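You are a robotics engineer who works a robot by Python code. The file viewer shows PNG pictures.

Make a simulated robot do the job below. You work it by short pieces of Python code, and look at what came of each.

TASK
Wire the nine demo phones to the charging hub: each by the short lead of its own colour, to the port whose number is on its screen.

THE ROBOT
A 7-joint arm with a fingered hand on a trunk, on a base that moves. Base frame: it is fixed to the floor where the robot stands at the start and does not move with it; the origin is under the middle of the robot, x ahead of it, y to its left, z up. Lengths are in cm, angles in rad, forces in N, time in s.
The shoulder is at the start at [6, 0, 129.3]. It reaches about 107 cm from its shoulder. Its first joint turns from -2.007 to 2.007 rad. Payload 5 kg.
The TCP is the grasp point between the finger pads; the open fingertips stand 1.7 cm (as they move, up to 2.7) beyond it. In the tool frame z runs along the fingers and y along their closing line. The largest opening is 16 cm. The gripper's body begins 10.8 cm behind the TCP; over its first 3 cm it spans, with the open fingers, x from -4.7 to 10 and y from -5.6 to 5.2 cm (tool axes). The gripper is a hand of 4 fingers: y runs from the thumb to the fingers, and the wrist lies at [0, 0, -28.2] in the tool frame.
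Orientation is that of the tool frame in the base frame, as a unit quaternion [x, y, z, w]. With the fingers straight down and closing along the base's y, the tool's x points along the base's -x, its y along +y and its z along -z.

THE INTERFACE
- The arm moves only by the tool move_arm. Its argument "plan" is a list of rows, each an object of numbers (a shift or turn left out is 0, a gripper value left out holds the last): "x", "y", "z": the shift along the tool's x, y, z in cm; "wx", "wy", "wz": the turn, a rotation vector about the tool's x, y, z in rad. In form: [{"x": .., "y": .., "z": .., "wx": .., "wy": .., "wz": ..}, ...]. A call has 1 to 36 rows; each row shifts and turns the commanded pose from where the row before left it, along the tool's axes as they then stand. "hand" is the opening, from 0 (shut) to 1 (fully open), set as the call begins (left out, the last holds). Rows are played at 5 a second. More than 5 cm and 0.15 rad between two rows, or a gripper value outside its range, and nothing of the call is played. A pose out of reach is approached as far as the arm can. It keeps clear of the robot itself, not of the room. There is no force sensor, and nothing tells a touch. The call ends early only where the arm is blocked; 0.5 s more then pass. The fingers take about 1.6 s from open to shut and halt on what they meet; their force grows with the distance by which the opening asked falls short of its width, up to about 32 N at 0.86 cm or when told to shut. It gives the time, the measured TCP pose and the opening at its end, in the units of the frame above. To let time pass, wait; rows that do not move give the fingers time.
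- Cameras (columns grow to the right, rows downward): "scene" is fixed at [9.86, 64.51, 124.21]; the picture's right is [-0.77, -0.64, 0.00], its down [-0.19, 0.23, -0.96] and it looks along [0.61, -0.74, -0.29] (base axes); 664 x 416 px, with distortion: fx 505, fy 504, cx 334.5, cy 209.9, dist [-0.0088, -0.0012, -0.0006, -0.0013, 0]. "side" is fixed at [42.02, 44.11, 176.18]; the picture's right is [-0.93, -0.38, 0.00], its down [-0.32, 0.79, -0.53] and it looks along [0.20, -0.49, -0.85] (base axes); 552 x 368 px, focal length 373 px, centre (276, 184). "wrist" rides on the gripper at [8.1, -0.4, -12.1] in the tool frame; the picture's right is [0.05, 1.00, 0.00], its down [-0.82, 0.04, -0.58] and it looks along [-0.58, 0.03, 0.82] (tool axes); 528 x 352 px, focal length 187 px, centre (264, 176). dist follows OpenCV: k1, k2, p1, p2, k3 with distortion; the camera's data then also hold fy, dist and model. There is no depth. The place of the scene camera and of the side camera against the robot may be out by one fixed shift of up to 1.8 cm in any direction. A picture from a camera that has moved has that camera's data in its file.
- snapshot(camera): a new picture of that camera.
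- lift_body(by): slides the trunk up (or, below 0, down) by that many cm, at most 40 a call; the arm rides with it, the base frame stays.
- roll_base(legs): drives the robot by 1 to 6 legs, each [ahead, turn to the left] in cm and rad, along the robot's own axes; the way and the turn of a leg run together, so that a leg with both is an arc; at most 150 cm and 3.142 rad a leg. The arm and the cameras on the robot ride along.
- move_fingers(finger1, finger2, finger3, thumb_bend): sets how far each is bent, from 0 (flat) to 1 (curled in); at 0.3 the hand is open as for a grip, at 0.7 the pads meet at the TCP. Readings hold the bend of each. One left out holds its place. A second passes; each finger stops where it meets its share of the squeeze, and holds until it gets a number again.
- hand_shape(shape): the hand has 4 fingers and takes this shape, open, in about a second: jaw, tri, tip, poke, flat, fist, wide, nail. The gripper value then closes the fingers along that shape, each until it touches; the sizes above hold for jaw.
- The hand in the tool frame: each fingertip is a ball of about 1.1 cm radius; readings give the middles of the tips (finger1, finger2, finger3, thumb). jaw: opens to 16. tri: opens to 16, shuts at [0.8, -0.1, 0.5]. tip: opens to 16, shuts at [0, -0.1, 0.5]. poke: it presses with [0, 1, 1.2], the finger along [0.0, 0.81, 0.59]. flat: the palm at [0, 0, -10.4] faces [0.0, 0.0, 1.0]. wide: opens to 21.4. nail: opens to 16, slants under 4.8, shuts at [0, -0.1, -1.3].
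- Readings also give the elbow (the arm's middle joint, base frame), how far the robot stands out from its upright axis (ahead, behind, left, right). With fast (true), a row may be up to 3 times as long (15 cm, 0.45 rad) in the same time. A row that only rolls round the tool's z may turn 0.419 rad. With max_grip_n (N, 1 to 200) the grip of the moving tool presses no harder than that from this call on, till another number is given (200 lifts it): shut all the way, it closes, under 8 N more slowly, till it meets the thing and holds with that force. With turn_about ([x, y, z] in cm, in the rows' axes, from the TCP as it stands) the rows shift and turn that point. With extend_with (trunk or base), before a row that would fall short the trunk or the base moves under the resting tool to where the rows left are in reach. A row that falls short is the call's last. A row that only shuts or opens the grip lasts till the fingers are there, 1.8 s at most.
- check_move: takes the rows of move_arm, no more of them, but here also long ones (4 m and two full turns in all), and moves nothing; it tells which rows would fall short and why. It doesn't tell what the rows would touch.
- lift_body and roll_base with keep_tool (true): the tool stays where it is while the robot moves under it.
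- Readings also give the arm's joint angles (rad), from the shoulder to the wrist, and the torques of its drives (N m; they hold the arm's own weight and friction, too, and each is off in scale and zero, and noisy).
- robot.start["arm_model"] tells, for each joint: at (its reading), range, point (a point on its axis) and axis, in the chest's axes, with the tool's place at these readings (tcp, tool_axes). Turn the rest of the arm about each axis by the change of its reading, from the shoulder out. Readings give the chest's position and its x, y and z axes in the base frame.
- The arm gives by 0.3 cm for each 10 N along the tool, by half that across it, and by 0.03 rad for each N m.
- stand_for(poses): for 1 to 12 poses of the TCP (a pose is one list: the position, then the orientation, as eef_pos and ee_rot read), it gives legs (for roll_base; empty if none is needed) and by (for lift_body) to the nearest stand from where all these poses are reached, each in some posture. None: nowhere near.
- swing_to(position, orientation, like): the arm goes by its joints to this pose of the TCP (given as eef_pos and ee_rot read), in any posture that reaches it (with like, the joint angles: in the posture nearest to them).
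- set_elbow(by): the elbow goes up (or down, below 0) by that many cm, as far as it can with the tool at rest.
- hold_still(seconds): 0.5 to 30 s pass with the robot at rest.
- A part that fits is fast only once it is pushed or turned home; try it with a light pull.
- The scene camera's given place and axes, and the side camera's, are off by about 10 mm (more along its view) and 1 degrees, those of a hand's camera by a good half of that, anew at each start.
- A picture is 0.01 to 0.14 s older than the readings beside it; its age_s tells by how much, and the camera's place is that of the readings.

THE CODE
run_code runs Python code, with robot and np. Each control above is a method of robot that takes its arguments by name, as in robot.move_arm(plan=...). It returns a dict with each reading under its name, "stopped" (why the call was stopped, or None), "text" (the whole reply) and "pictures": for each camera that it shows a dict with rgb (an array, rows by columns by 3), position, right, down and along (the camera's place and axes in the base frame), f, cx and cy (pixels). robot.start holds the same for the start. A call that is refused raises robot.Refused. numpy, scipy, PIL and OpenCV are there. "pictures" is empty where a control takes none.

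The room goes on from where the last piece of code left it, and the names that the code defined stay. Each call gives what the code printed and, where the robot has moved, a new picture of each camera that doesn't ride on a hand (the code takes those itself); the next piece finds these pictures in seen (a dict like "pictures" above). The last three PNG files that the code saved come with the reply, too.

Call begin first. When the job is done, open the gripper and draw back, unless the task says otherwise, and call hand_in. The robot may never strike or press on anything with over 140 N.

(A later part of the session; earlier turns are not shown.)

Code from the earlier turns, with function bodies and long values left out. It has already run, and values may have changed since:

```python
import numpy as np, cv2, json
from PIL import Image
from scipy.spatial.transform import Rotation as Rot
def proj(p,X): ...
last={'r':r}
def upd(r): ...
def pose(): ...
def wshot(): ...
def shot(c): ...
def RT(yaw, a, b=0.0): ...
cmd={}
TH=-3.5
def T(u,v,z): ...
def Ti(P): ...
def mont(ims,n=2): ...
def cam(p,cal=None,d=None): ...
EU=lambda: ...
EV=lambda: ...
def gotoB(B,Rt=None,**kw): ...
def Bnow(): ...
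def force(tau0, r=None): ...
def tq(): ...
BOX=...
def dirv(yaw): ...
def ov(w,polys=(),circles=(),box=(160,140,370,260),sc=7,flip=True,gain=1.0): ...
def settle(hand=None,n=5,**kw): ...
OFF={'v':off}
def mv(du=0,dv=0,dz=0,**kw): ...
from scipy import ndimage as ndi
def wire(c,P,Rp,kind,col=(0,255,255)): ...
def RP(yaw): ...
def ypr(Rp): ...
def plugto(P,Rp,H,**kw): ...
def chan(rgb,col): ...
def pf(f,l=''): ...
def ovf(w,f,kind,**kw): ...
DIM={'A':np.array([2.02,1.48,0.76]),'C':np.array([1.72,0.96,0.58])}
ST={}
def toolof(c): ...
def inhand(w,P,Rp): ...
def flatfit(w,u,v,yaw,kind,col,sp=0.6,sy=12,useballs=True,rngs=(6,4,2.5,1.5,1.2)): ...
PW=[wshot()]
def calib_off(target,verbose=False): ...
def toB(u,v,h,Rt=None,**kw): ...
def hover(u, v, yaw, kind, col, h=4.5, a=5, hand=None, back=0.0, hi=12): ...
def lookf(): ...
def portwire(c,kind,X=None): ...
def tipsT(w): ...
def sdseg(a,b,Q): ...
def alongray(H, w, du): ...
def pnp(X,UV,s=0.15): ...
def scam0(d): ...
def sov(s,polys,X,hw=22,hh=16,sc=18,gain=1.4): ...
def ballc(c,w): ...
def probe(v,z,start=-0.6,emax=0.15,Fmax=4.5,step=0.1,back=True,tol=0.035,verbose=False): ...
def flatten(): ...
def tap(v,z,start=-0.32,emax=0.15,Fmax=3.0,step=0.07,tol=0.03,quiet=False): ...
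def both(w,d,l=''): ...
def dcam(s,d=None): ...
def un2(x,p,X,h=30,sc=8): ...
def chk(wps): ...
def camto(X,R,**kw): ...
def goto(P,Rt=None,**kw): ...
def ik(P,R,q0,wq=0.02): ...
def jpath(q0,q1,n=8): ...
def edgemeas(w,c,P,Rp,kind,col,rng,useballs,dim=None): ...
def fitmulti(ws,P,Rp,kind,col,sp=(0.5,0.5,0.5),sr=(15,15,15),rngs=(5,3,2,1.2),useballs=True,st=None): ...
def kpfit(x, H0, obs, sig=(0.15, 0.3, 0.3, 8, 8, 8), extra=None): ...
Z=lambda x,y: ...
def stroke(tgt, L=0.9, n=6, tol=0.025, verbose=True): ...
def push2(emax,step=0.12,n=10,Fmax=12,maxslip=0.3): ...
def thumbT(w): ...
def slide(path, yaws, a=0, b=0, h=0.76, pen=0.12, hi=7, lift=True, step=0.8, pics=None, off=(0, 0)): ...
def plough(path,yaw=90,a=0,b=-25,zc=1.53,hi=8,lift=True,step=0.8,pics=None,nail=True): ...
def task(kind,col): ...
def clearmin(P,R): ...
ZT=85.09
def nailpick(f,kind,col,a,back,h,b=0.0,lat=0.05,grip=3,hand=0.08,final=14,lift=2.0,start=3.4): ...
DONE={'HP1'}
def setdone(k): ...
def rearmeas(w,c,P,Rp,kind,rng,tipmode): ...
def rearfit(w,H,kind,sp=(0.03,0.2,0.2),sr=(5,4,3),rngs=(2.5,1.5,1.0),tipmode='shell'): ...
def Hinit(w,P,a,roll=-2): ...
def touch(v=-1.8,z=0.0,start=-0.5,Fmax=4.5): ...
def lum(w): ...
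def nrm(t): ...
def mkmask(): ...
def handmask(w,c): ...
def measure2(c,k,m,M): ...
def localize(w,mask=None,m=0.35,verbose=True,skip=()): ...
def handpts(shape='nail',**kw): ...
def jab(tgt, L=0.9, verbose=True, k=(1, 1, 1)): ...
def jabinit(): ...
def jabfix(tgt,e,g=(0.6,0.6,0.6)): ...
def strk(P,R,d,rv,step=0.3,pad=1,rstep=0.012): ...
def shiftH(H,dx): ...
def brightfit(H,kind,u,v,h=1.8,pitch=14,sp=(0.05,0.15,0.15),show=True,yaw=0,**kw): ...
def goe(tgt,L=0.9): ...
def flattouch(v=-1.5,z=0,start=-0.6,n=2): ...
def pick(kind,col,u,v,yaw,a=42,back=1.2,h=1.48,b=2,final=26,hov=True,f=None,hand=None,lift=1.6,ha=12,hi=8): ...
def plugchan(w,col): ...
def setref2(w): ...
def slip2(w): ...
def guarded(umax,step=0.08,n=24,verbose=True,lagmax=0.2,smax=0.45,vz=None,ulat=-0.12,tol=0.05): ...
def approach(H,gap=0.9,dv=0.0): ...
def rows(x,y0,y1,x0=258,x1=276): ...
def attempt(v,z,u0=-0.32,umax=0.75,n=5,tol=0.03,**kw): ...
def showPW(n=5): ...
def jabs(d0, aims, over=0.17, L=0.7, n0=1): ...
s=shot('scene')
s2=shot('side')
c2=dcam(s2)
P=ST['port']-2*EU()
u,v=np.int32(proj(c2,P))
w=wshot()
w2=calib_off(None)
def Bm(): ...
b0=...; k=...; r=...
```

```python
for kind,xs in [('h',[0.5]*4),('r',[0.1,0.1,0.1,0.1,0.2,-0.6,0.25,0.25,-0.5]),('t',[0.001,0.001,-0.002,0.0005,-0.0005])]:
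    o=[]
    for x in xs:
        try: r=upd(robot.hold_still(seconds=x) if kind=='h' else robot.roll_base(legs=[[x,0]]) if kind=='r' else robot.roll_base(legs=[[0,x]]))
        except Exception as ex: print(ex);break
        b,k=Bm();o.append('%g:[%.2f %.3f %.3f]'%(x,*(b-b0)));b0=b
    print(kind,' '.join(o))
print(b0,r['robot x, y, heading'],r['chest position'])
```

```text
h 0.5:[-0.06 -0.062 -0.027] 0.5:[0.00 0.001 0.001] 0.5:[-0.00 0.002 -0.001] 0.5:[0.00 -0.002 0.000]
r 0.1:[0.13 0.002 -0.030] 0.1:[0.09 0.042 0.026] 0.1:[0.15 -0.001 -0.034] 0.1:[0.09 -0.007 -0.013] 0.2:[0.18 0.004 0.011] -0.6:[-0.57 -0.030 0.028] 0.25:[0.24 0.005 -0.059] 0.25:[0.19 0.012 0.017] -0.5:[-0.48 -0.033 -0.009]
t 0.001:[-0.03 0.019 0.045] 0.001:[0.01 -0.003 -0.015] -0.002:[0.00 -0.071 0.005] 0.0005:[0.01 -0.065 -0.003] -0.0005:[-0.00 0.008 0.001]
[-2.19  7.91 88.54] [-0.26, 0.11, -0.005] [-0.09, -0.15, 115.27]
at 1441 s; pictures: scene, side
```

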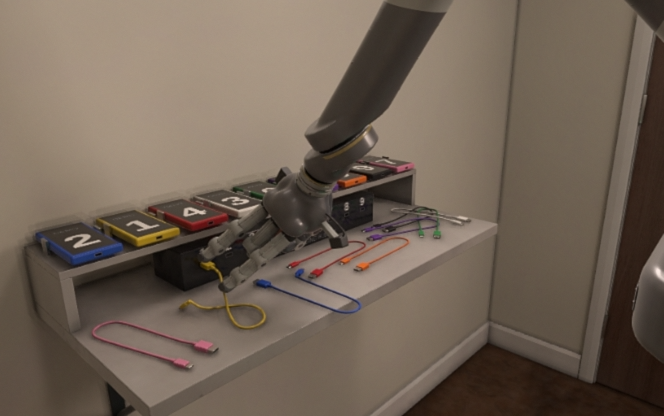

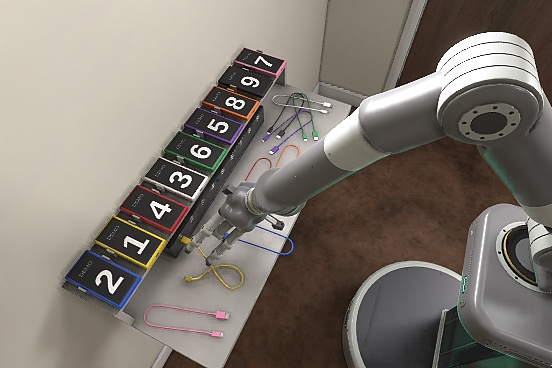

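```python
BASE={'x':0.0,'z':0.0}
def roll(x):
    r=upd(robot.roll_base(legs=[[float(x),0]]));cmd['P']=cmd['P']+np.array([x,0,0]);BASE['x']+=x;return r
def lift(z):
    r=upd(robot.lift_body(by=float(z)));cmd['P']=cmd['P']+np.array([0,0,z]);BASE['z']+=z;return r
def hold(s=0.5): return upd(robot.hold_still(seconds=s))
def fine(u,v,z,tol=0.018,n=14,verbose=False):
    # arm for sideways (try till it lands right), trunk for height, base for depth
    w,e=lookf();k=0
    for i in range(n):
        d=np.array([u,v,z])-e;d[1]-=0.06*d[0]
        if abs(d[1])>tol or abs(d[2])>0.2 or abs(d[0])>0.6:
            du=min(d[0],0.0) if d[0]<0.6 else d[0]-0.3
            if e[0]+du>u-0.15: du=u-0.15-e[0]
            if abs(d[1])>0.1: mv(du,d[1],d[2],check=False)
            else: mv(du-0.25,d[1],d[2],check=False);mv(0.25,0,0,check=False)
            hold();a='arm'
        elif abs(d[2])>tol: lift(d[2]+0.02*np.sign(d[2]));a='lift'
        elif abs(d[0])>0.06: roll(d[0]);a='roll'
        else: 
            if verbose: print('  fine ok',i,e.round(3))
            return True
        w,e=lookf()
        if verbose: print('   ',a,e.round(3))
    return False
def bpush(umax,step=0.1,n=14,smax=0.45,Fmax=9,verbose=True,stall=0.11):
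    e0=ST['e'].copy();t0=tq();tot=0;L=[];PW.clear();PW.append(ST['w']);ST['t0']=t0;why='n';setref2(ST['w']);lags=[0]
    for i in range(n):
        r=roll(step);tot+=step;w,e=lookf();s_=slip2(w);F=force(t0);PW.append(w)
        lag=tot-(e[0]-e0[0]);lags.append(lag);dl=lag-min(lags[-4:]);L.append((e[0],e[1],e[2],dl,s_[0],s_[1],F[0]))
        if r.get('stopped'): why='bump';break
        if max(-s_[0]*0.5,abs(s_[1]))>smax: why='slip';break
        if e[0]>umax: why='far';break
        if dl>stall or F[0]>Fmax: why='stall';break
    if verbose: print('  ',why,' '.join('[%.2f %.2f %.2f|%.2f %.1f %.1f %.0f]'%l for l in L))
    return why,np.array(L)
cmd['P'],cmd['R']=pose();OFF['v']=np.zeros(3)
w,f=hover(-7.3,10.6,3,'A','any',h=4.2,a=12,hand=0.095,hi=7)
H,g=pick('A','blue',0,0,0,a=40,b=6,h=1.57,back=1.15,final=14,f=f)
x=ST['ws'][0];print('open:');pf(rearfit(x,inhand(x,*f[:2]),'A',sp=(0.01,0.2,0.2)))
p=Ti(g[0]);H=brightfit(H,'A',p[0]-1,p[1],h=2.0,sp=(0.05,0.2,0.15),sr=(5,4,4));print(H[0],last['r']['fingertips'])
```

```text
hover [-7.17 10.25 85.47] [ 9.7  0.  -0. ] rms 0.29 n 19 dx [ 0.06  0.    0.   -0.   -0.   -0.29]
near [-7.14 10.05 85.49] [ 9.6  0.  -0. ] rms 1.08 n 20 dx [-0.01 -0.2   0.02 -0.   -0.   -0.1 ]
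  B err [ 0.09 -0.2  -0.02] 9 [ 0.54 -1.58 -5.43]
  closed [0.07, 0.8, -1.08] [0.02, -1.12, -1.32] [ 0.26 -1.75 -4.36] [[-12.61, 21.76, 0.81], [-8.49, 11.07, 1.42], [-7.52, 21.48, 4.09], [-8.27, 9.14, 1.4]] 9
  held [[2.96, 9.62, 0.36], [0.02, 0.66, -1.09], [-2.96, 9.47, 0.47], [-0.05, -1.0, -1.39]]
  idle [2.96, 12.78, -1.81] [-3.0, 12.61, -1.51]
open:
  edges {'left': (-0.27, 4), 'right': (-0.07, 6), 'topL': (0.49, 6), 'tip': (-0.63, 1)}
 [-7.14 10.11 85.43] [ 7.77  2.42 -3.41] rms 0.66 n 17 dx [-0.   -0.15 -0.04 -3.45 -2.36 -2.  ]
  edges {'botL': (0.04, 3), 'botR': (-0.02, 3)}
 [-8.14 10.29 87.01] [ -0.29 -13.66   1.73] rms 0.26 n 6 dx [-0.    0.   -0.03  1.85 -0.3  -0.44]
[-0.24 -0.06  0.35] [[2.96, 12.78, -1.81], [0.02, 0.66, -1.09], [-2.95, 12.76, -1.78], [-0.05, -1.0, -1.39]]
at 1464 s; pictures: scene, side, a.png, z1.png
```

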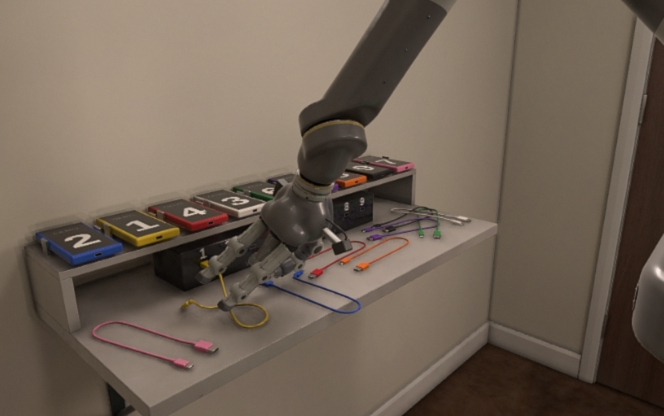

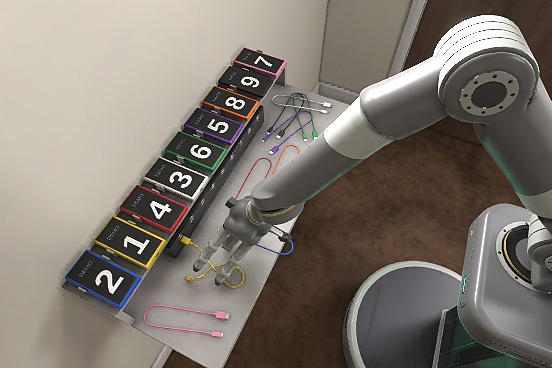

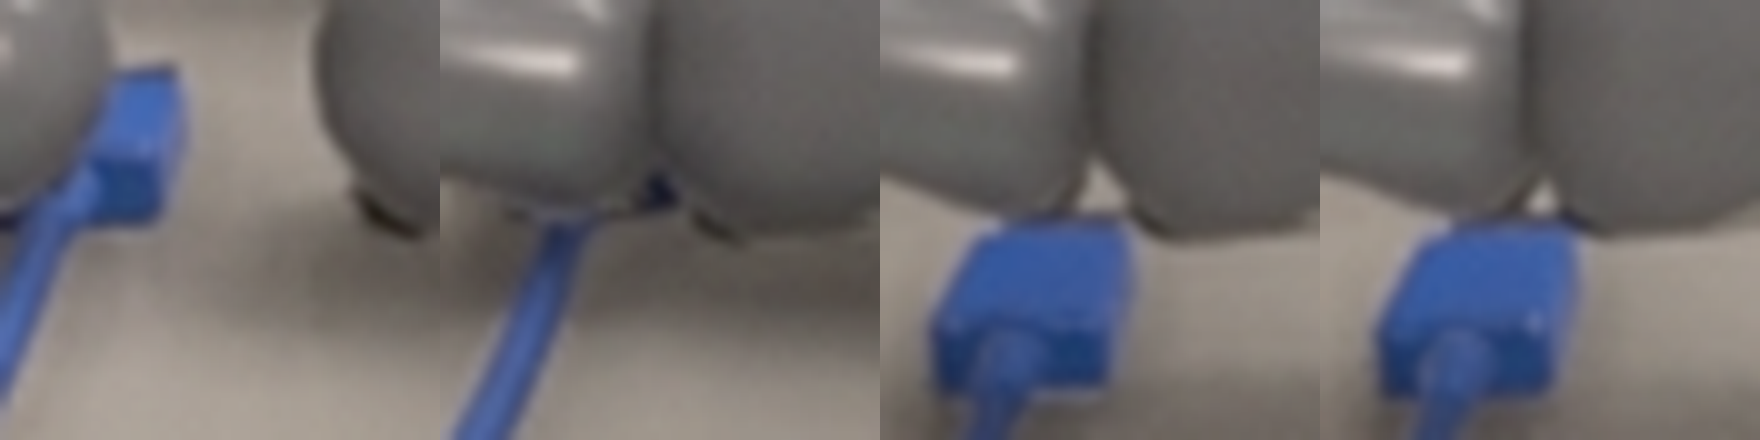

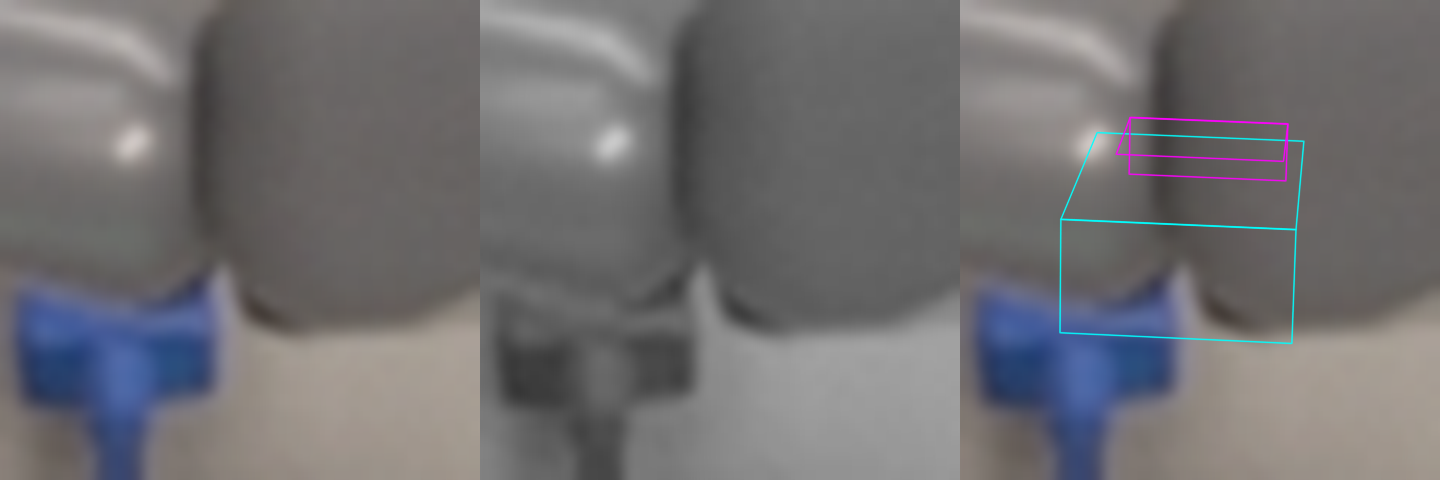

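```python
def findplug(w,u,v,yaw,kind,col,R=1.0,dy=(0,-14,14)):
    c=cam(w);best=None;ch=chan(w['rgb'],col);d=DIM[kind]
    # coarse: colour inside the top face against a ring round it
    gi=np.array([(x,y,d[2]/2) for x in np.linspace(-.4,.4,7)*d[0] for y in np.linspace(-.36,.36,5)*d[1]]+[(-d[0]/2-x,0,0.05) for x in(0.2,0.5,0.8)])
    go=np.array([(x,s*(d[1]/2+0.32),0) for x in np.linspace(-.4,.4,7)*d[0] for s in(-1,1)]+[(d[0]/2+0.35,y,d[2]/2) for y in np.linspace(-.36,.36,5)*d[1]]+[(-d[0]/2-0.55,s*d[1]*0.45,-d[2]/2) for s in(-1,1,-1.1,1.1)])
    S=[]
    for a in np.arange(min(dy)-8,max(dy)+8.1,6):
        Rq=RP(yaw+a);A=Rq.apply(gi);B=Rq.apply(go)
        for du in np.arange(-R,R+.01,0.125):
            for dv in np.arange(-R,R+.01,0.125):
                P=T(u+du,v+dv,ZT+d[2]/2);m=lambda X:ndi.map_coordinates(ch,(proj(c,P+X)-0.5).T[::-1],order=1,mode='nearest').mean()
                S.append((m(A)-m(B),u+du,v+dv,yaw+a))
    S.sort(reverse=True);_,u,v,yaw=S[0]
    f=flatfit(w,u,v,yaw,kind,'any',sp=0.3,sy=8,rngs=(3,2,1.5));f=flatfit(w,*Ti(f[0])[:2],ypr(f[1])[0],kind,'any',rngs=(2,1.5,1.2))
    return f
def hover(u,v,yaw,kind,col,h=4.2,a=12,hand=None,back=0.0,hi=8,R=1.2,show=None):
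    d=dirv(yaw);P=T(u,v,0)-back*d;p=Ti(Bnow())
    if np.hypot(p[0]-u,p[1]-v)>3: gotoB(P+[0,0,ZT+hi],RT(TH+yaw,a))
    if hand is not None: settle(hand)
    gotoB(P+[0,0,ZT+h]-OFF['v'],RT(TH+yaw,a),step=2.5,pad=1);hold();w=calib_off(None)
    f=findplug(w,u,v,yaw,kind,col,R=R);pf(f,'hover');ST['wh']=w
    bad=f[2]['n']<(36 if kind=='A' else 26) or f[2]['rms']>0.5
    if bad or show: Image.fromarray(ovf(w,f,kind,gain=1.4,sc=8)).save('z2.png')
    if bad: raise RuntimeError('poor fit')
    return w,f
def pick(kind,col,f,a=40,back=1.15,h=1.57,b=6,final=14,hand=None,lift=1.6):
    hand=hand or (0.095 if kind=='A' else 0.075)
    ws,g=nailpick(f,kind,col,a,back,h,b=b,hand=hand,lift=lift,final=final,start=3.2);t=np.array(last['r']['fingertips']);gap=t[1][1]-t[3][1]-1.6
    flatten();H=Hinit(ws[1],g[0],a);ST['ws']=ws;ST['g']=g
    if abs(gap-DIM[kind][1])>0.35: raise RuntimeError('odd gap %.2f'%gap)
    return H,g
mv(0,0,2.5)
w,f=hover(-7.2,11,5,'A','blue',hand=0.095)
H,g=pick('A','blue',f)
x=ST['ws'][0];print('open:');pf(rearfit(x,inhand(x,*f[:2]),'A',sp=(0.01,0.2,0.2)))
p=Ti(g[0]);H=brightfit(H,'A',p[0]-1,p[1],h=2.0,sp=(0.05,0.2,0.15),sr=(5,4,4));print(H[0],last['r']['fingertips'])
```

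```text
hover [-6.48 11.3  85.47] [6.86 0.   0.  ] rms 0.2 n 56 dx [ 0.    0.    0.    0.   -0.   -0.11]
near [-6.48 11.29 85.5 ] [ 6.82  0.02 -0.  ] rms 0.63 n 46 dx [-0.   -0.01  0.03 -0.   -0.01 -0.04]
  B err [-0.03 -0.16  0.04] 9 [-1.31 -0.94  0.04]
  B err [-0.05 -0.11  0.12] 9 [-2.27 -0.95  1.31]
  B err [-0.    0.02  0.01] 9 [-2.21 -0.35  2.12]
  closed [-0.04, 1.44, -1.08] [0.01, -1.77, -1.32] [-0.02 -1.67 -1.95] [[-11.24, 22.76, 0.81], [-7.72, 12.74, 1.72], [-6.23, 22.39, 4.21], [-7.51, 9.54, 1.5]] 9
  held [[2.94, 9.56, 0.35], [-0.04, 1.44, -1.08], [-2.98, 9.49, 0.38], [0.01, -1.77, -1.32]]
  idle [2.96, 12.56, -1.59] [-3.02, 12.59, -1.58]
open:
  edges {'left': (-0.21, 6), 'right': (-0.08, 6), 'botL': (0.22, 3), 'botR': (-0.14, 3), 'topL': (0.08, 6), 'topR': (-0.36, 3), 'rearL': (1.45, 1), 'rearR': (-0.07, 4), 'tip': (0.01, 10), 'shL': (-0.01, 2)}
 [-6.49 11.38 85.39] [ 5.75 -0.32  0.85] rms 0.28 n 44 dx [-0.    0.08 -0.08  0.86  0.31 -1.11]
  edges {'left': (0.01, 6), 'right': (0.41, 6), 'botL': (0.11, 3), 'botR': (0.0, 3), 'topL': (0.84, 6), 'rearL': (-0.91, 1), 'rearR': (0.69, 5), 'tip': (-0.01, 7), 'shL': (-0.02, 2)}
 [-7.57 11.3  87.03] [ -2.48 -13.28  -0.64] rms 0.56 n 39 dx [ 0.01 -0.07 -0.06  0.16 -0.76 -2.39]
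[-0.1  -0.14  0.49] [[2.97, 12.55, -1.6], [-0.04, 1.44, -1.08], [-3.02, 12.59, -1.58], [0.01, -1.77, -1.32]]
at 1487 s; pictures: scene, side, a.png, z1.png
```

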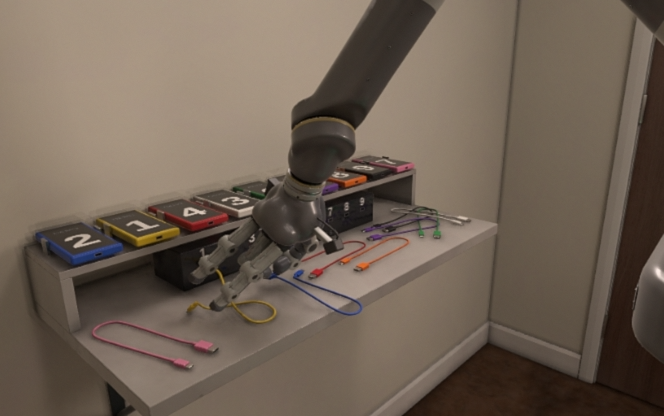

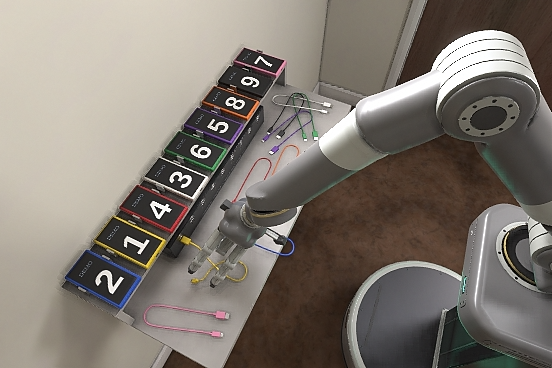

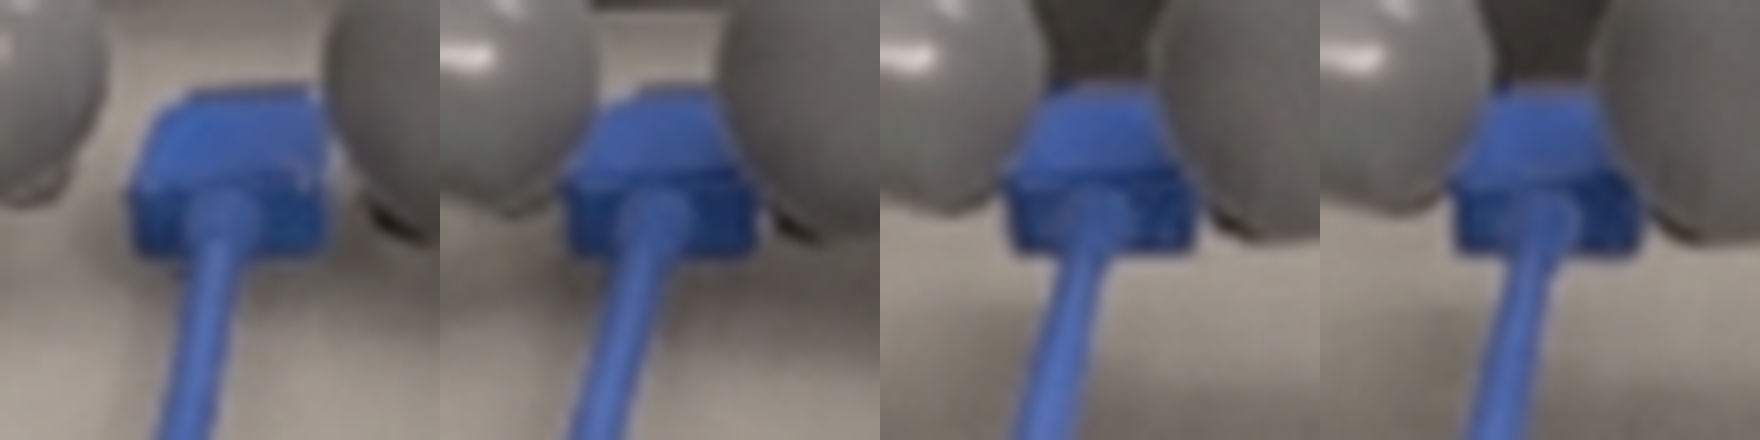

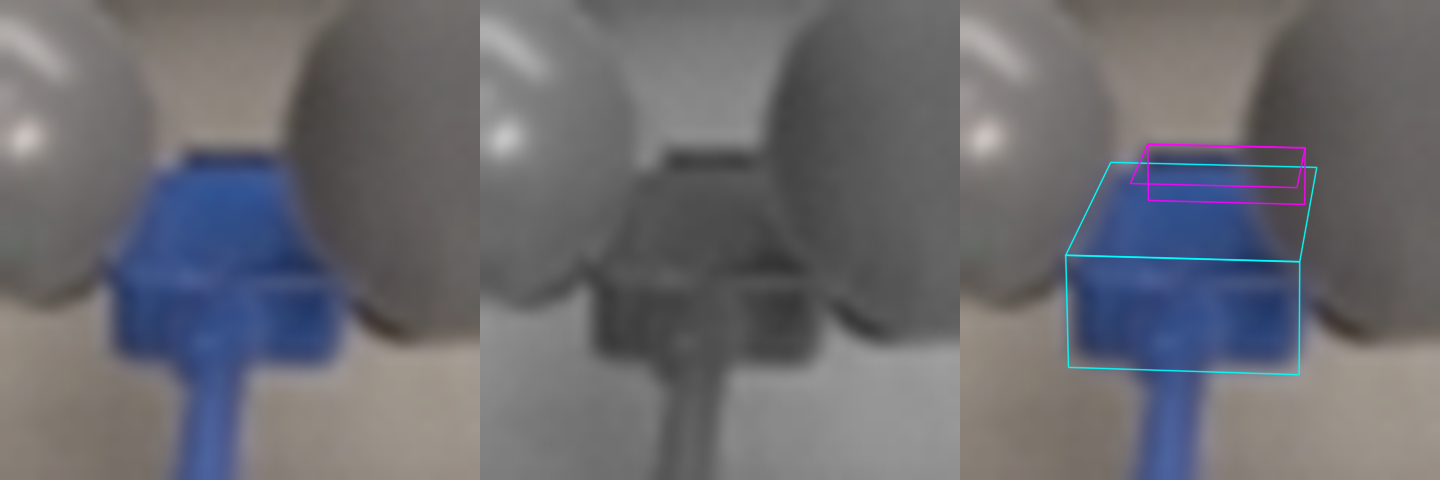

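```python
def yawH(H,deg,kind):
    Rz=Rot.from_euler('z',deg,degrees=True);r_=np.array([-DIM[kind][0]/2,0,0]);return (H[0]+H[1].apply(r_-Rz.apply(r_)),H[1]*Rz)
Hraw=H;H=alongray(yawH(H,0.9,'A'),ST['wb'],0.11)
plugto(T(-7,13.1,ZT+3.6),RP(0),H,step=1.0,rstep=0.08)
approach(H,gap=0.7);print(fine(-0.16,0,0,verbose=True));why,L=bpush(0.8);showPW()
```

```text
tool b,a,yaw [ 2.3 39.2  0.8]
  at [-0.67  0.09  0.06] 6 [ 0.22 -0.03 -0.09]
    arm [-0.69  0.11  0.07]
    arm [-0.72 -0.16 -0.05]
    arm [-0.68  0.01 -0.08]
    arm [-0.66 -0.08  0.03]
    arm [-0.62  0.03 -0.13]
    arm [-0.63 -0.1  -0.04]
    arm [-0.66 -0.01  0.09]
    lift [-0.64 -0.01  0.04]
    lift [-0.63  0.   -0.02]
    arm [-0.64 -0.04 -0.08]
    lift [-0.64 -0.03 -0.06]
    lift [-0.68 -0.08  0.07]
    arm [-0.72 -0.09  0.04]
    arm [-0.71 -0.06 -0.08]
False
   slip [-0.63 -0.05 -0.07|0.02 -0.0 -0.1 1] [-0.50 -0.05 -0.09|0.00 -0.1 -0.0 2] [-0.42 -0.04 -0.09|0.02 -0.1 -0.0 1] [-0.32 -0.04 -0.07|0.02 -0.0 -0.1 1] [-0.21 -0.03 -0.08|0.02 -0.0 -0.1 2] [-0.12 -0.03 -0.10|0.01 -0.1 -0.0 0] [-0.01 -0.02 -0.07|0.00 -0.1 -0.1 -0] [0.07 -0.01 -0.08|0.03 0.5 -0.3 -1] [0.13 -0.01 -0.08|0.06 0.4 -0.5 1]
at 1513 s; pictures: scene, side, a.png
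```

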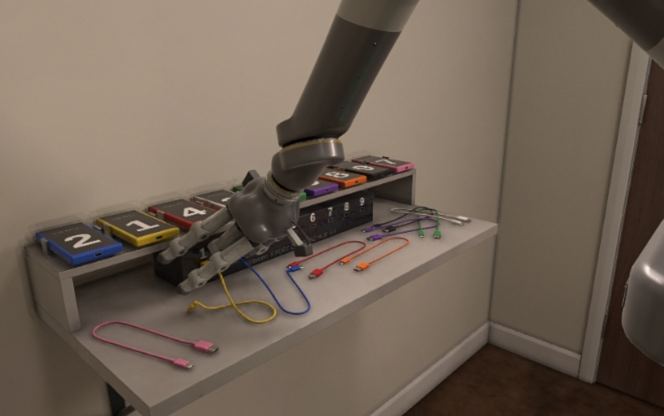

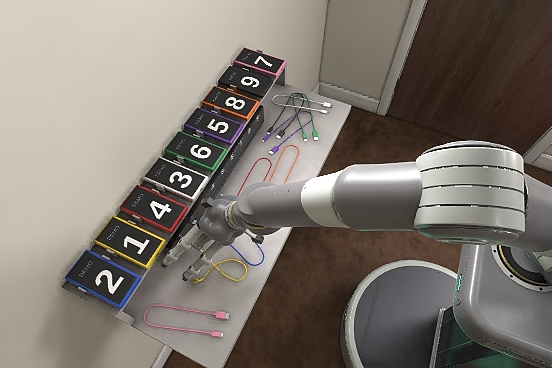

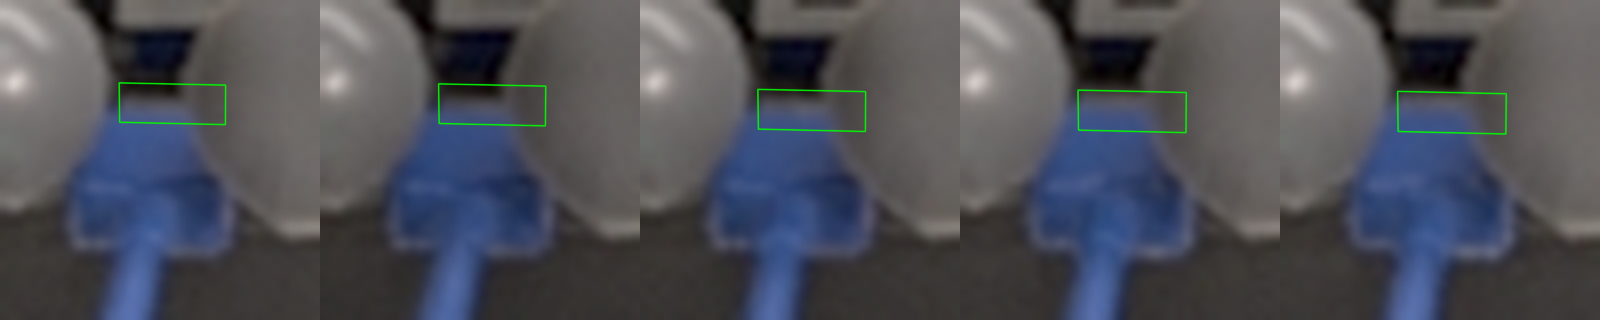

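```python
roll(-0.5);H=shiftH(H,-0.12);ST['H']=H
w,e=lookf();print(e)
for i in range(12):
    d=np.array([0,-0.02,0.0])-e
    if np.abs(d[1:]).max()<0.018: print('ok');break
    mv(0,d[1],d[2],check=False);hold();w,e=lookf();print(d[1:].round(2),'->',e.round(3))
```

```text
[-0.48 -0.03 -0.04]
[0.01 0.04] -> [-0.44 -0.02 -0.04]
[-0.    0.04] -> [-0.46 -0.    0.04]
[-0.02 -0.04] -> [-0.47 -0.02 -0.05]
[-0.    0.05] -> [-0.49 -0.01  0.04]
[-0.01 -0.04] -> [-0.49 -0.01  0.04]
[-0.01 -0.04] -> [-0.46  0.01 -0.07]
[-0.03  0.08] -> [-0.53 -0.05  0.01]
[ 0.03 -0.01] -> [-0.52 -0.04 -0.01]
[0.02 0.01] -> [-0.52 -0.04 -0.01]
[0.02 0.01] -> [-0.49 -0.03  0.07]
[ 0.01 -0.06] -> [-0.47  0.01  0.02]
[-0.03 -0.02] -> [-0.49  0.04  0.  ]
at 1525 s; pictures: scene, side
```

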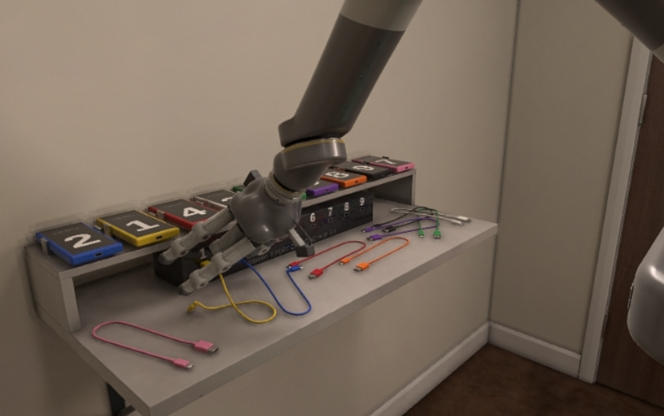

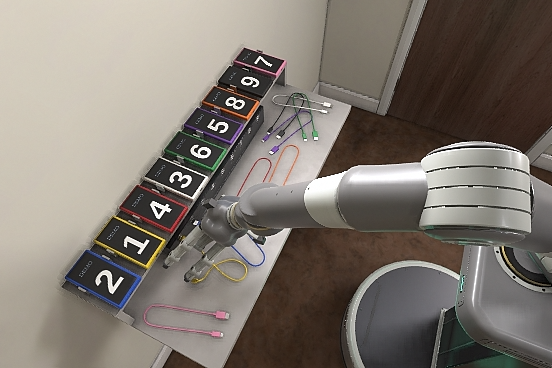

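```python
def fine(u,v,z,tol=0.02,n=30,verbose=False):
    w,e=lookf();s=''
    for i in range(n):
        d=np.array([u,v,z])-e;d[1]-=0.06*(0-u)
        if abs(d[0])>0.35 or np.abs(d[1:]).max()>0.3: mv(d[0]-0.05,d[1],d[2],check=False,step=0.5);hold();a='M'
        elif abs(d[0])>0.11: roll(d[0]);a='r'
        elif abs(d[1])>tol or abs(d[2])>0.065: mv(0,0.75*d[1],0.6*d[2],check=False);hold();a='m'
        elif abs(d[2])>tol: lift(d[2]);a='l'
        else: print('  fine',s,e.round(3));return True
        w,e=lookf();s+=a
        if verbose: print('   ',a,e.round(3))
    print('  fine FAILED',s,e.round(3));return False
def bpush(umax,step=0.1,n=14,smax=0.33,verbose=True,stall=0.11):
    e0=ST['e'].copy();t0=tq();tot=0;L=[];PW.clear();PW.append(ST['w']);ST['t0']=t0;why='n';setref2(ST['w']);lags=[0]
    for i in range(n):
        r=roll(step);tot+=step;w,e=lookf();s_=slip2(w);F=force(t0);PW.append(w)
        lag=tot-(e[0]-e0[0]);lags.append(lag);dl=lag-min(lags[-4:]);L.append((e[0],e[1],e[2],dl,s_[0],s_[1],s_[2]))
        if r.get('stopped'): why='bump';break
        if abs(s_[1])>smax or s_[0]<-1: why='slip';break
        if e[0]>umax: why='far';break
        if dl>stall: why='stall';break
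    if verbose: print('  ',why,' '.join('[%.2f %.2f %.2f|%.2f %.2f %.2f %.2f]'%l for l in L))
    return why,np.array(L)
if fine(-0.2,0,0,verbose=True): why,L=bpush(0.8);showPW()
```

```text
r [-0.15 -0.   -0.01]
  fine r [-0.15 -0.   -0.01]
   slip [-0.08 0.01 0.04|0.03 -2.05 -0.20 0.05]
at 1526 s; pictures: scene, side, a.png
```

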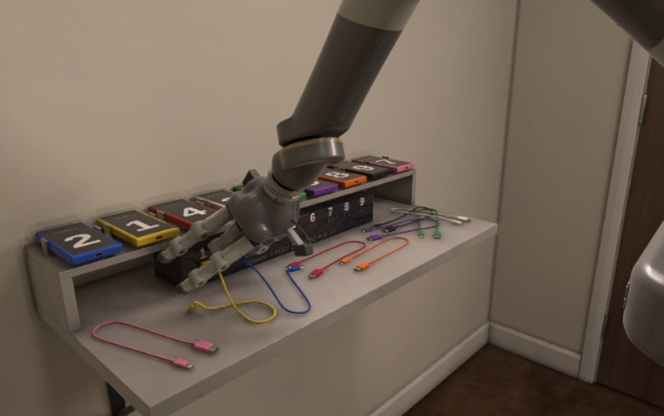

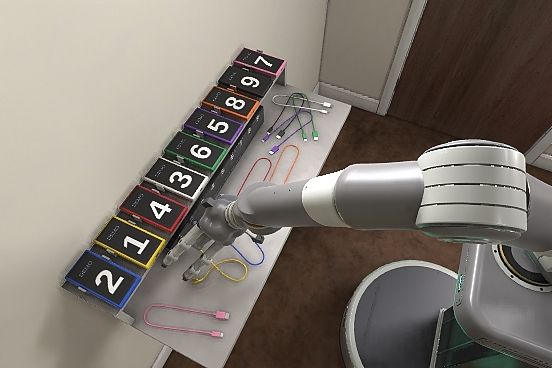

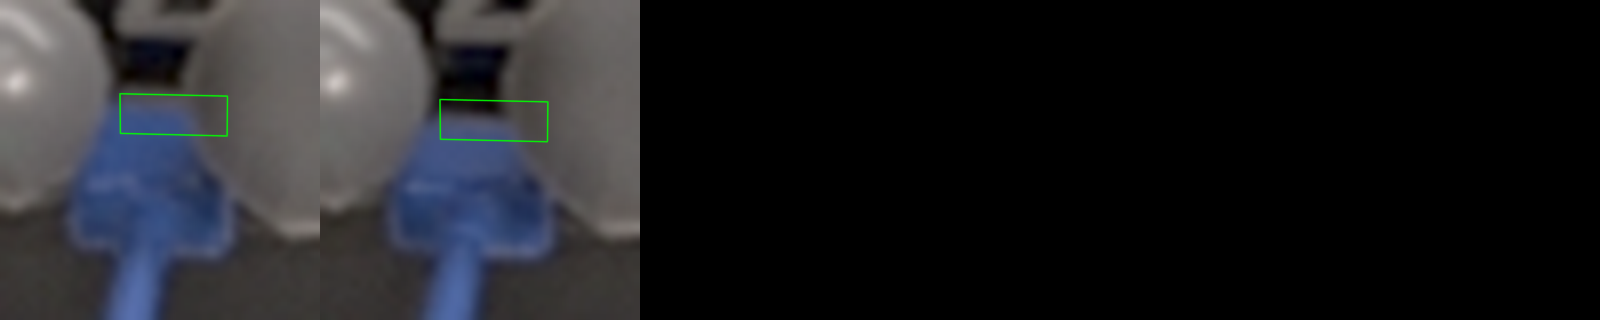

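```python
why,L=bpush(0.75,smax=0.8);showPW(8)
```

```text
stall [-0.07 0.03 0.04|0.09 -0.15 0.05 0.05] [-0.07 0.05 0.04|0.19 -0.15 0.05 -0.00]
at 1528 s; pictures: scene, side
```

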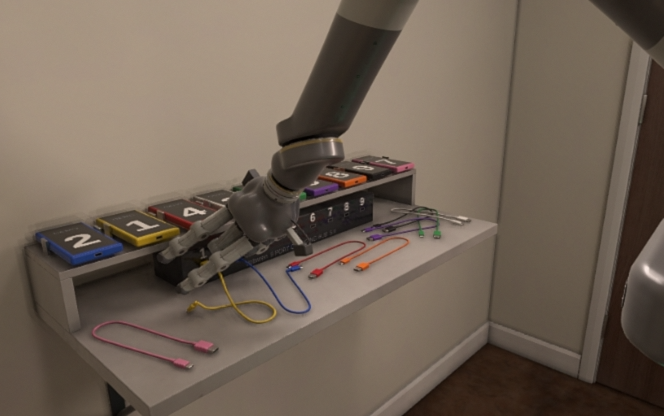

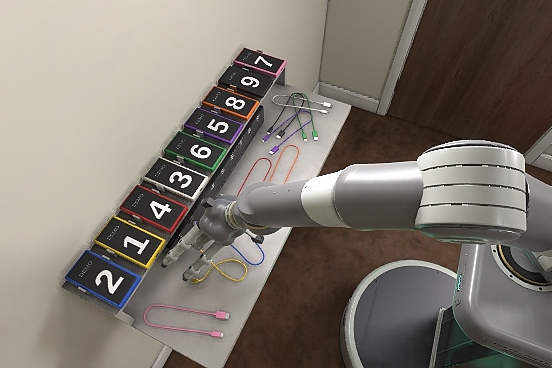

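```python
w=ST['w'];p,R=toolof(cam(w));print(clearmin(p,R),tipsT(w),last['r']['fingertips'],force(ST['t0']))
L_=handpts(shape='nail');Q=Ti(p+R.apply(np.array([l[1] for l in L_])))
for bn in ['hub','shelf','plug HP1','phones']:
    b=BOX[bn];d=np.linalg.norm(np.maximum(0,np.maximum(np.array(b[0::2])-Q,Q-np.array(b[1::2]))),axis=1)-[l[2] for l in L_];i=np.argmin(d);print(bn,L_[i][0],d[i].round(2),Q[i].round(1))
s=shot('scene');P,Rq=ST['f'][:2];s2=shot('side');c2=dcam(s2);u,v=np.int32(proj(c2,P))
Image.fromarray(np.vstack([np.hstack([ov(w,box=(226,126,356,206),sc=7,gain=1.6),sov(s,lambda c:[],P+3*EV(),hh=28,hw=36,sc=10)]),np.pad(np.hstack([ov(x,portwire(cam(x),'A'),box=(246,146,286,186),sc=9,gain=1.7) for x in PW[-3:]]+[ov(c2,wire(c2,P,Rq,'A'),box=(u-15,v-12,u+15,v+12),sc=15,flip=False)]),((0,0),(0,100),(0,0)))])).save('a.png')
```

```text
(np.float64(0.9493125000340836), 'f3/shelf') [[-4.87, 25.72, 4.01], [-1.95, 14.68, 5.21], [-0.21, 25.78, 7.78], [-1.99, 11.43, 5.25]] [[2.97, 12.55, -1.6], [-0.01, 1.47, -1.14], [-3.02, 12.59, -1.58], [0.01, -1.77, -1.32]] [ 2.97  0.65 -1.45]
hub thumb 2.1 [-2.  11.5 90.4]
shelf f3 0.95 [-0.2 25.8 92.9]
plug HP1 f2 0.72 [-2.6 17.  91. ]
phones f3 1.36 [-0.6 25.4 93.3]
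at 1528 s; pictures: a.png
```

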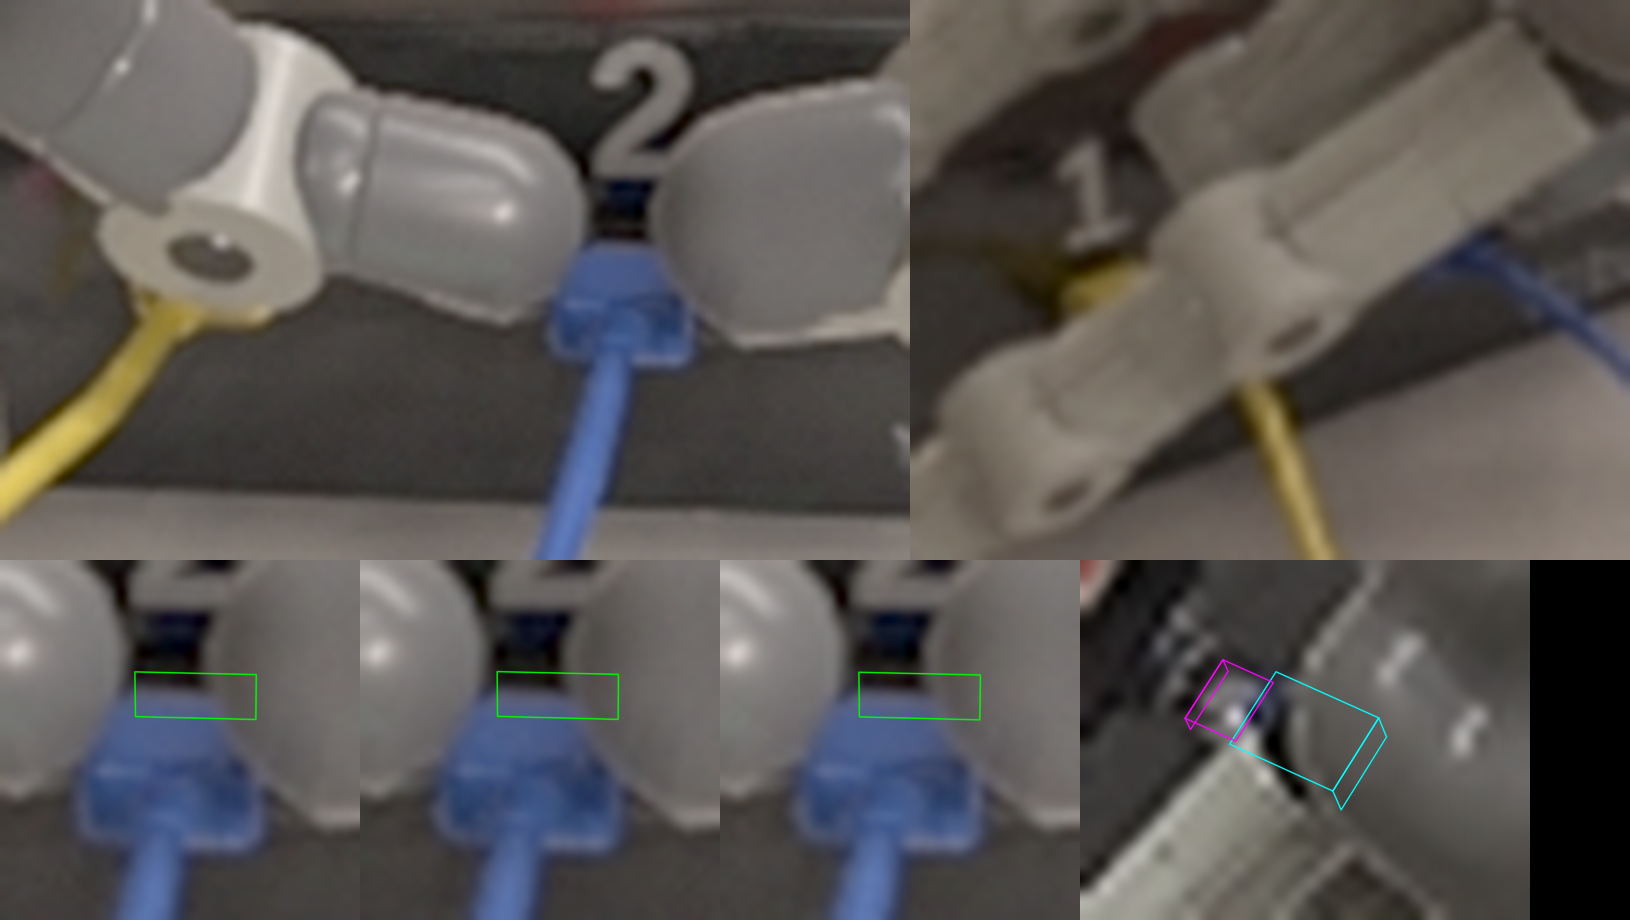

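```python
why,L=bpush(0.6,smax=1.0,stall=0.35,n=6)
def showPW(n=5):
    P_=PW[-n:];Image.fromarray(mont([ov(x,portwire(cam(x),ST['kind']),box=(248,148,284,184),sc=7,gain=1.7) for x in P_],len(P_))).save('a.png')
showPW(7)
```

```text
n [-0.06 0.06 0.04|0.10 -0.10 -0.00 -0.00] [-0.08 0.07 0.04|0.21 -0.10 -0.00 -0.00] [-0.08 0.07 0.04|0.32 -0.05 -0.00 -0.00] [-0.08 0.07 0.03|0.32 -0.05 -0.00 -0.00] [-0.08 0.07 0.03|0.30 -0.05 -0.00 -0.05] [-0.08 0.08 0.03|0.30 -0.15 -0.00 -0.05]
at 1531 s; pictures: scene, side, a.png
```

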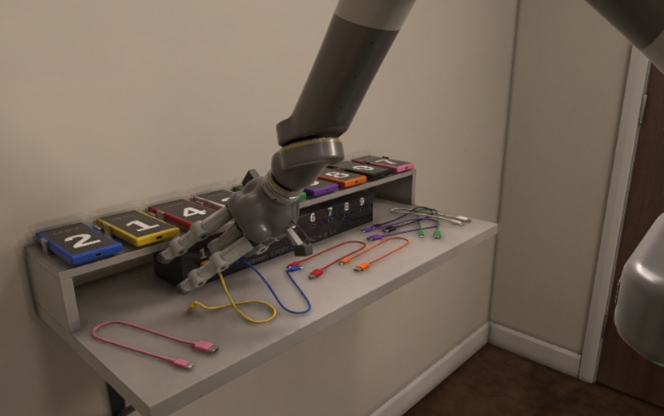

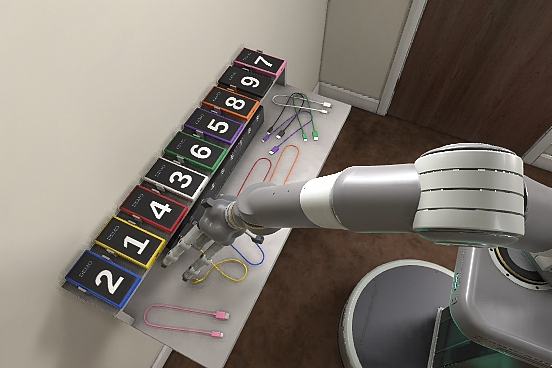

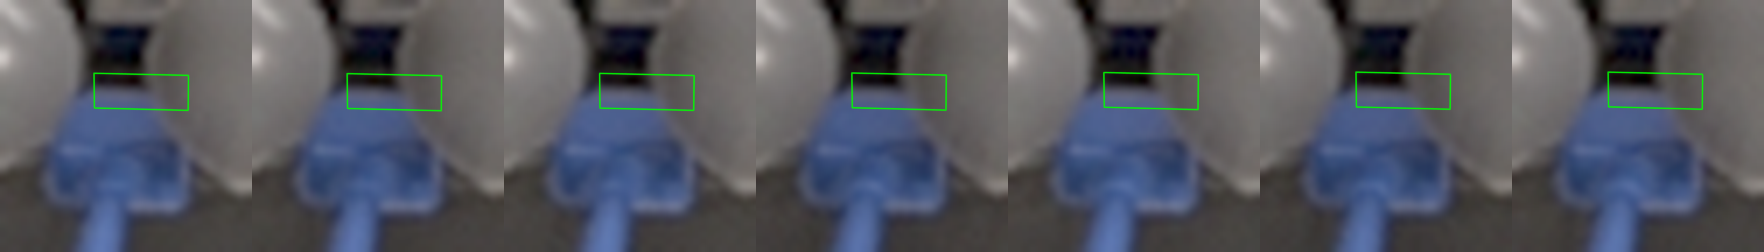

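```python
r=last['r'];print(BASE,r['robot x, y, heading'],r['chest position'],force(ST['t0']),Ti(pose()[0])-Ti(cmd['P']),OFF['v']);print(r['text'][:120])
for x in PW: print(Ti(x['tcp']).round(2),x['d'][:3].round(2),end=' | ')
```

```text
{'x': np.float64(1.5957214810814009), 'z': np.float64(0.009475993401593996)} [1.35, -0.08, -0.0] [1.52, -0.1, 115.24] [ 0.72 -0.21 -0.46] [-1.04 -0.01 -0.14] [-0.17 -0.11  0.01]
clock: 1531.2
eef_pos: [75.88, 13.4, 89.25]
ee_rot: [0.02, 0.942, 0.009, 0.336]
gripper_width: 13.08
shape: fingers
bend
[-1.09 13.26 89.32] [-0.1  -0.14 -0.04] | [-1.08 13.28 89.32] [-0.1  -0.14 -0.03] | [-1.08 13.28 89.32] [-0.07 -0.05  0.  ] | [-1.24 13.35 89.27] [-0.07 -0.05 -0.  ] | [-1.24 13.35 89.26] [-0.07 -0.05  0.  ] | [-1.24 13.35 89.25] [-0.07 -0.04  0.  ] | [-1.24 13.35 89.25] [-0.07 -0.05  0.  ] |
at 1531 s; pictures: none, as the robot has not moved
```

```python
def resync():
    p,R=pose();cmd['P']=p-OFF['v']*0;OFF['v']=np.zeros(3)
resync();w,e=lookf();setref2(w);t0=tq();PW.clear();PW.append(w);print(e)
for d in [(0,-0.07,0),(0.08,0,0),(0.08,0,0),(0.08,0,0),(0.08,0,0),(0.08,0,0)]:
    mv(*d,check=False);hold();w,e=lookf();PW.append(w);s_=slip2(w);print(d,e.round(2),s_.round(2),force(t0).round(0))
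    if abs(s_[1])>0.6: break
showPW(7)
```

```text
[-0.08  0.08  0.03]
(0, -0.07, 0) [-0.07  0.07  0.02] [ 0.1 -0.  -0. ] [-2.  0. -1.]
(0.08, 0, 0) [-0.07  0.05  0.02] [ 0.05 -0.    0.1 ] [-1. -1. -0.]
(0.08, 0, 0) [-0.07  0.05  0.02] [-0.   -0.05  0.05] [ 2. -1. -0.]
(0.08, 0, 0) [-0.06  0.04  0.03] [-0.15 -0.05  0.1 ] [ 3. -1. -0.]
(0.08, 0, 0) [ 0.14 -0.03  0.11] [-1.4  -0.7   0.25] [ 1. -1. -1.]
at 1536 s; pictures: scene, side, a.png
```

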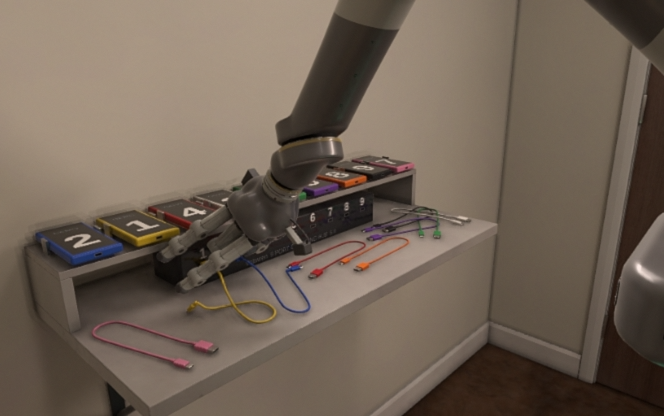

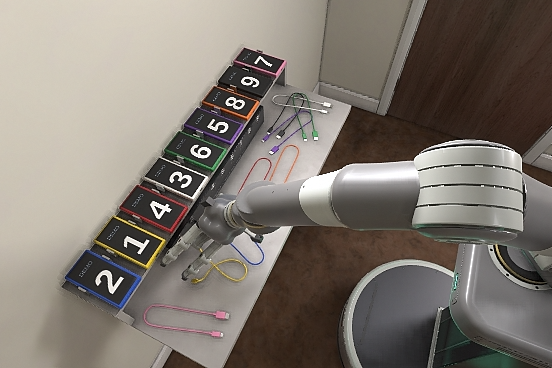

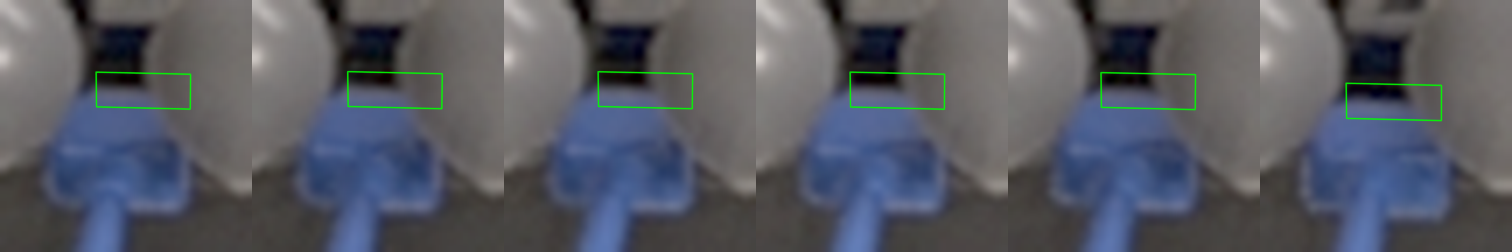

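```python
roll(-1.5);resync()
def putdown(u,v,yaw=0,a=35,b=5,h=1.65,op=0.14):
    toB(u,v,3.5,RT(TH+yaw,a,b),step=1.2,pad=1);calib_off(None);toB(u,v,h,step=0.5,pad=1);settle(op,max_grip_n=14);mv(0,0,2.5,step=0.8)
mv(-1.5,0,0,check=False);putdown(-8.5,11)
w,f=hover(-7.6,11,0,'A','blue',hand=0.095)
H,g=pick('A','blue',f,a=35,b=5,h=1.40,back=1.35,final=16)
x=ST['ws'][0];print('open:');pf(rearfit(x,inhand(x,*f[:2]),'A',sp=(0.01,0.2,0.2)))
p=Ti(g[0]);H=brightfit(H,'A',p[0]-1,p[1],h=2.0,pitch=8,sp=(0.05,0.2,0.15),sr=(5,4,4));print(H[0],last['r']['fingertips'])
```

```text
hover [-7.63 11.08 85.47] [-0.05  0.    0.  ] rms 0.14 n 58 dx [ 0.    0.    0.    0.   -0.   -0.08]
near [-7.61 11.06 85.61] [-0.08  0.01  0.01] rms 0.66 n 38 dx [ 0.02 -0.02  0.14  0.   -0.01 -0.02]
  B err [ 0.07  0.01 -0.01] 13 [-0.1   0.11 -1.34]
  closed [-0.05, 1.39, -1.09] [0.04, -1.7, -1.3] [-0.89 -2.54 -3.53] [[-11.4, 23.31, 0.89], [-8.88, 12.67, 1.58], [-6.32, 22.74, 4.05], [-9.06, 9.58, 1.39]] 13
  held [[2.94, 9.57, 0.35], [-0.05, 1.39, -1.09], [-2.99, 9.53, 0.39], [0.01, -1.68, -1.28]]
  idle [3.05, 12.55, -1.56] [-2.99, 12.64, -1.6]
open:
  edges {'left': (0.04, 6), 'right': (0.06, 6), 'botL': (0.17, 3), 'botR': (0.03, 3), 'topL': (0.08, 7), 'rearL': (-0.87, 5), 'rearR': (-0.22, 5), 'tip': (0.0, 10), 'shL': (-0.0, 2)}
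 [-7.63 11.08 85.38] [-0.93 -0.49 -0.69] rms 0.32 n 47 dx [ 0.   -0.   -0.09 -0.68  0.49 -0.87]
  edges {'left': (0.07, 5), 'right': (0.86, 1), 'botL': (0.02, 3), 'botR': (-0.02, 3), 'rearL': (0.02, 3), 'rearR': (-0.91, 2), 'tip': (0.0, 7), 'shL': (-0.0, 2)}
 [-8.7  11.07 86.92] [ 0.75 -8.09  1.42] rms 0.32 n 26 dx [-0.   -0.06 -0.13  1.42  0.14  0.44]
[-0.5  -0.12  0.46] [[3.05, 12.55, -1.56], [-0.05, 1.39, -1.09], [-2.99, 12.64, -1.6], [0.01, -1.68, -1.28]]
at 1565 s; pictures: scene, side, a.png, z1.png
```

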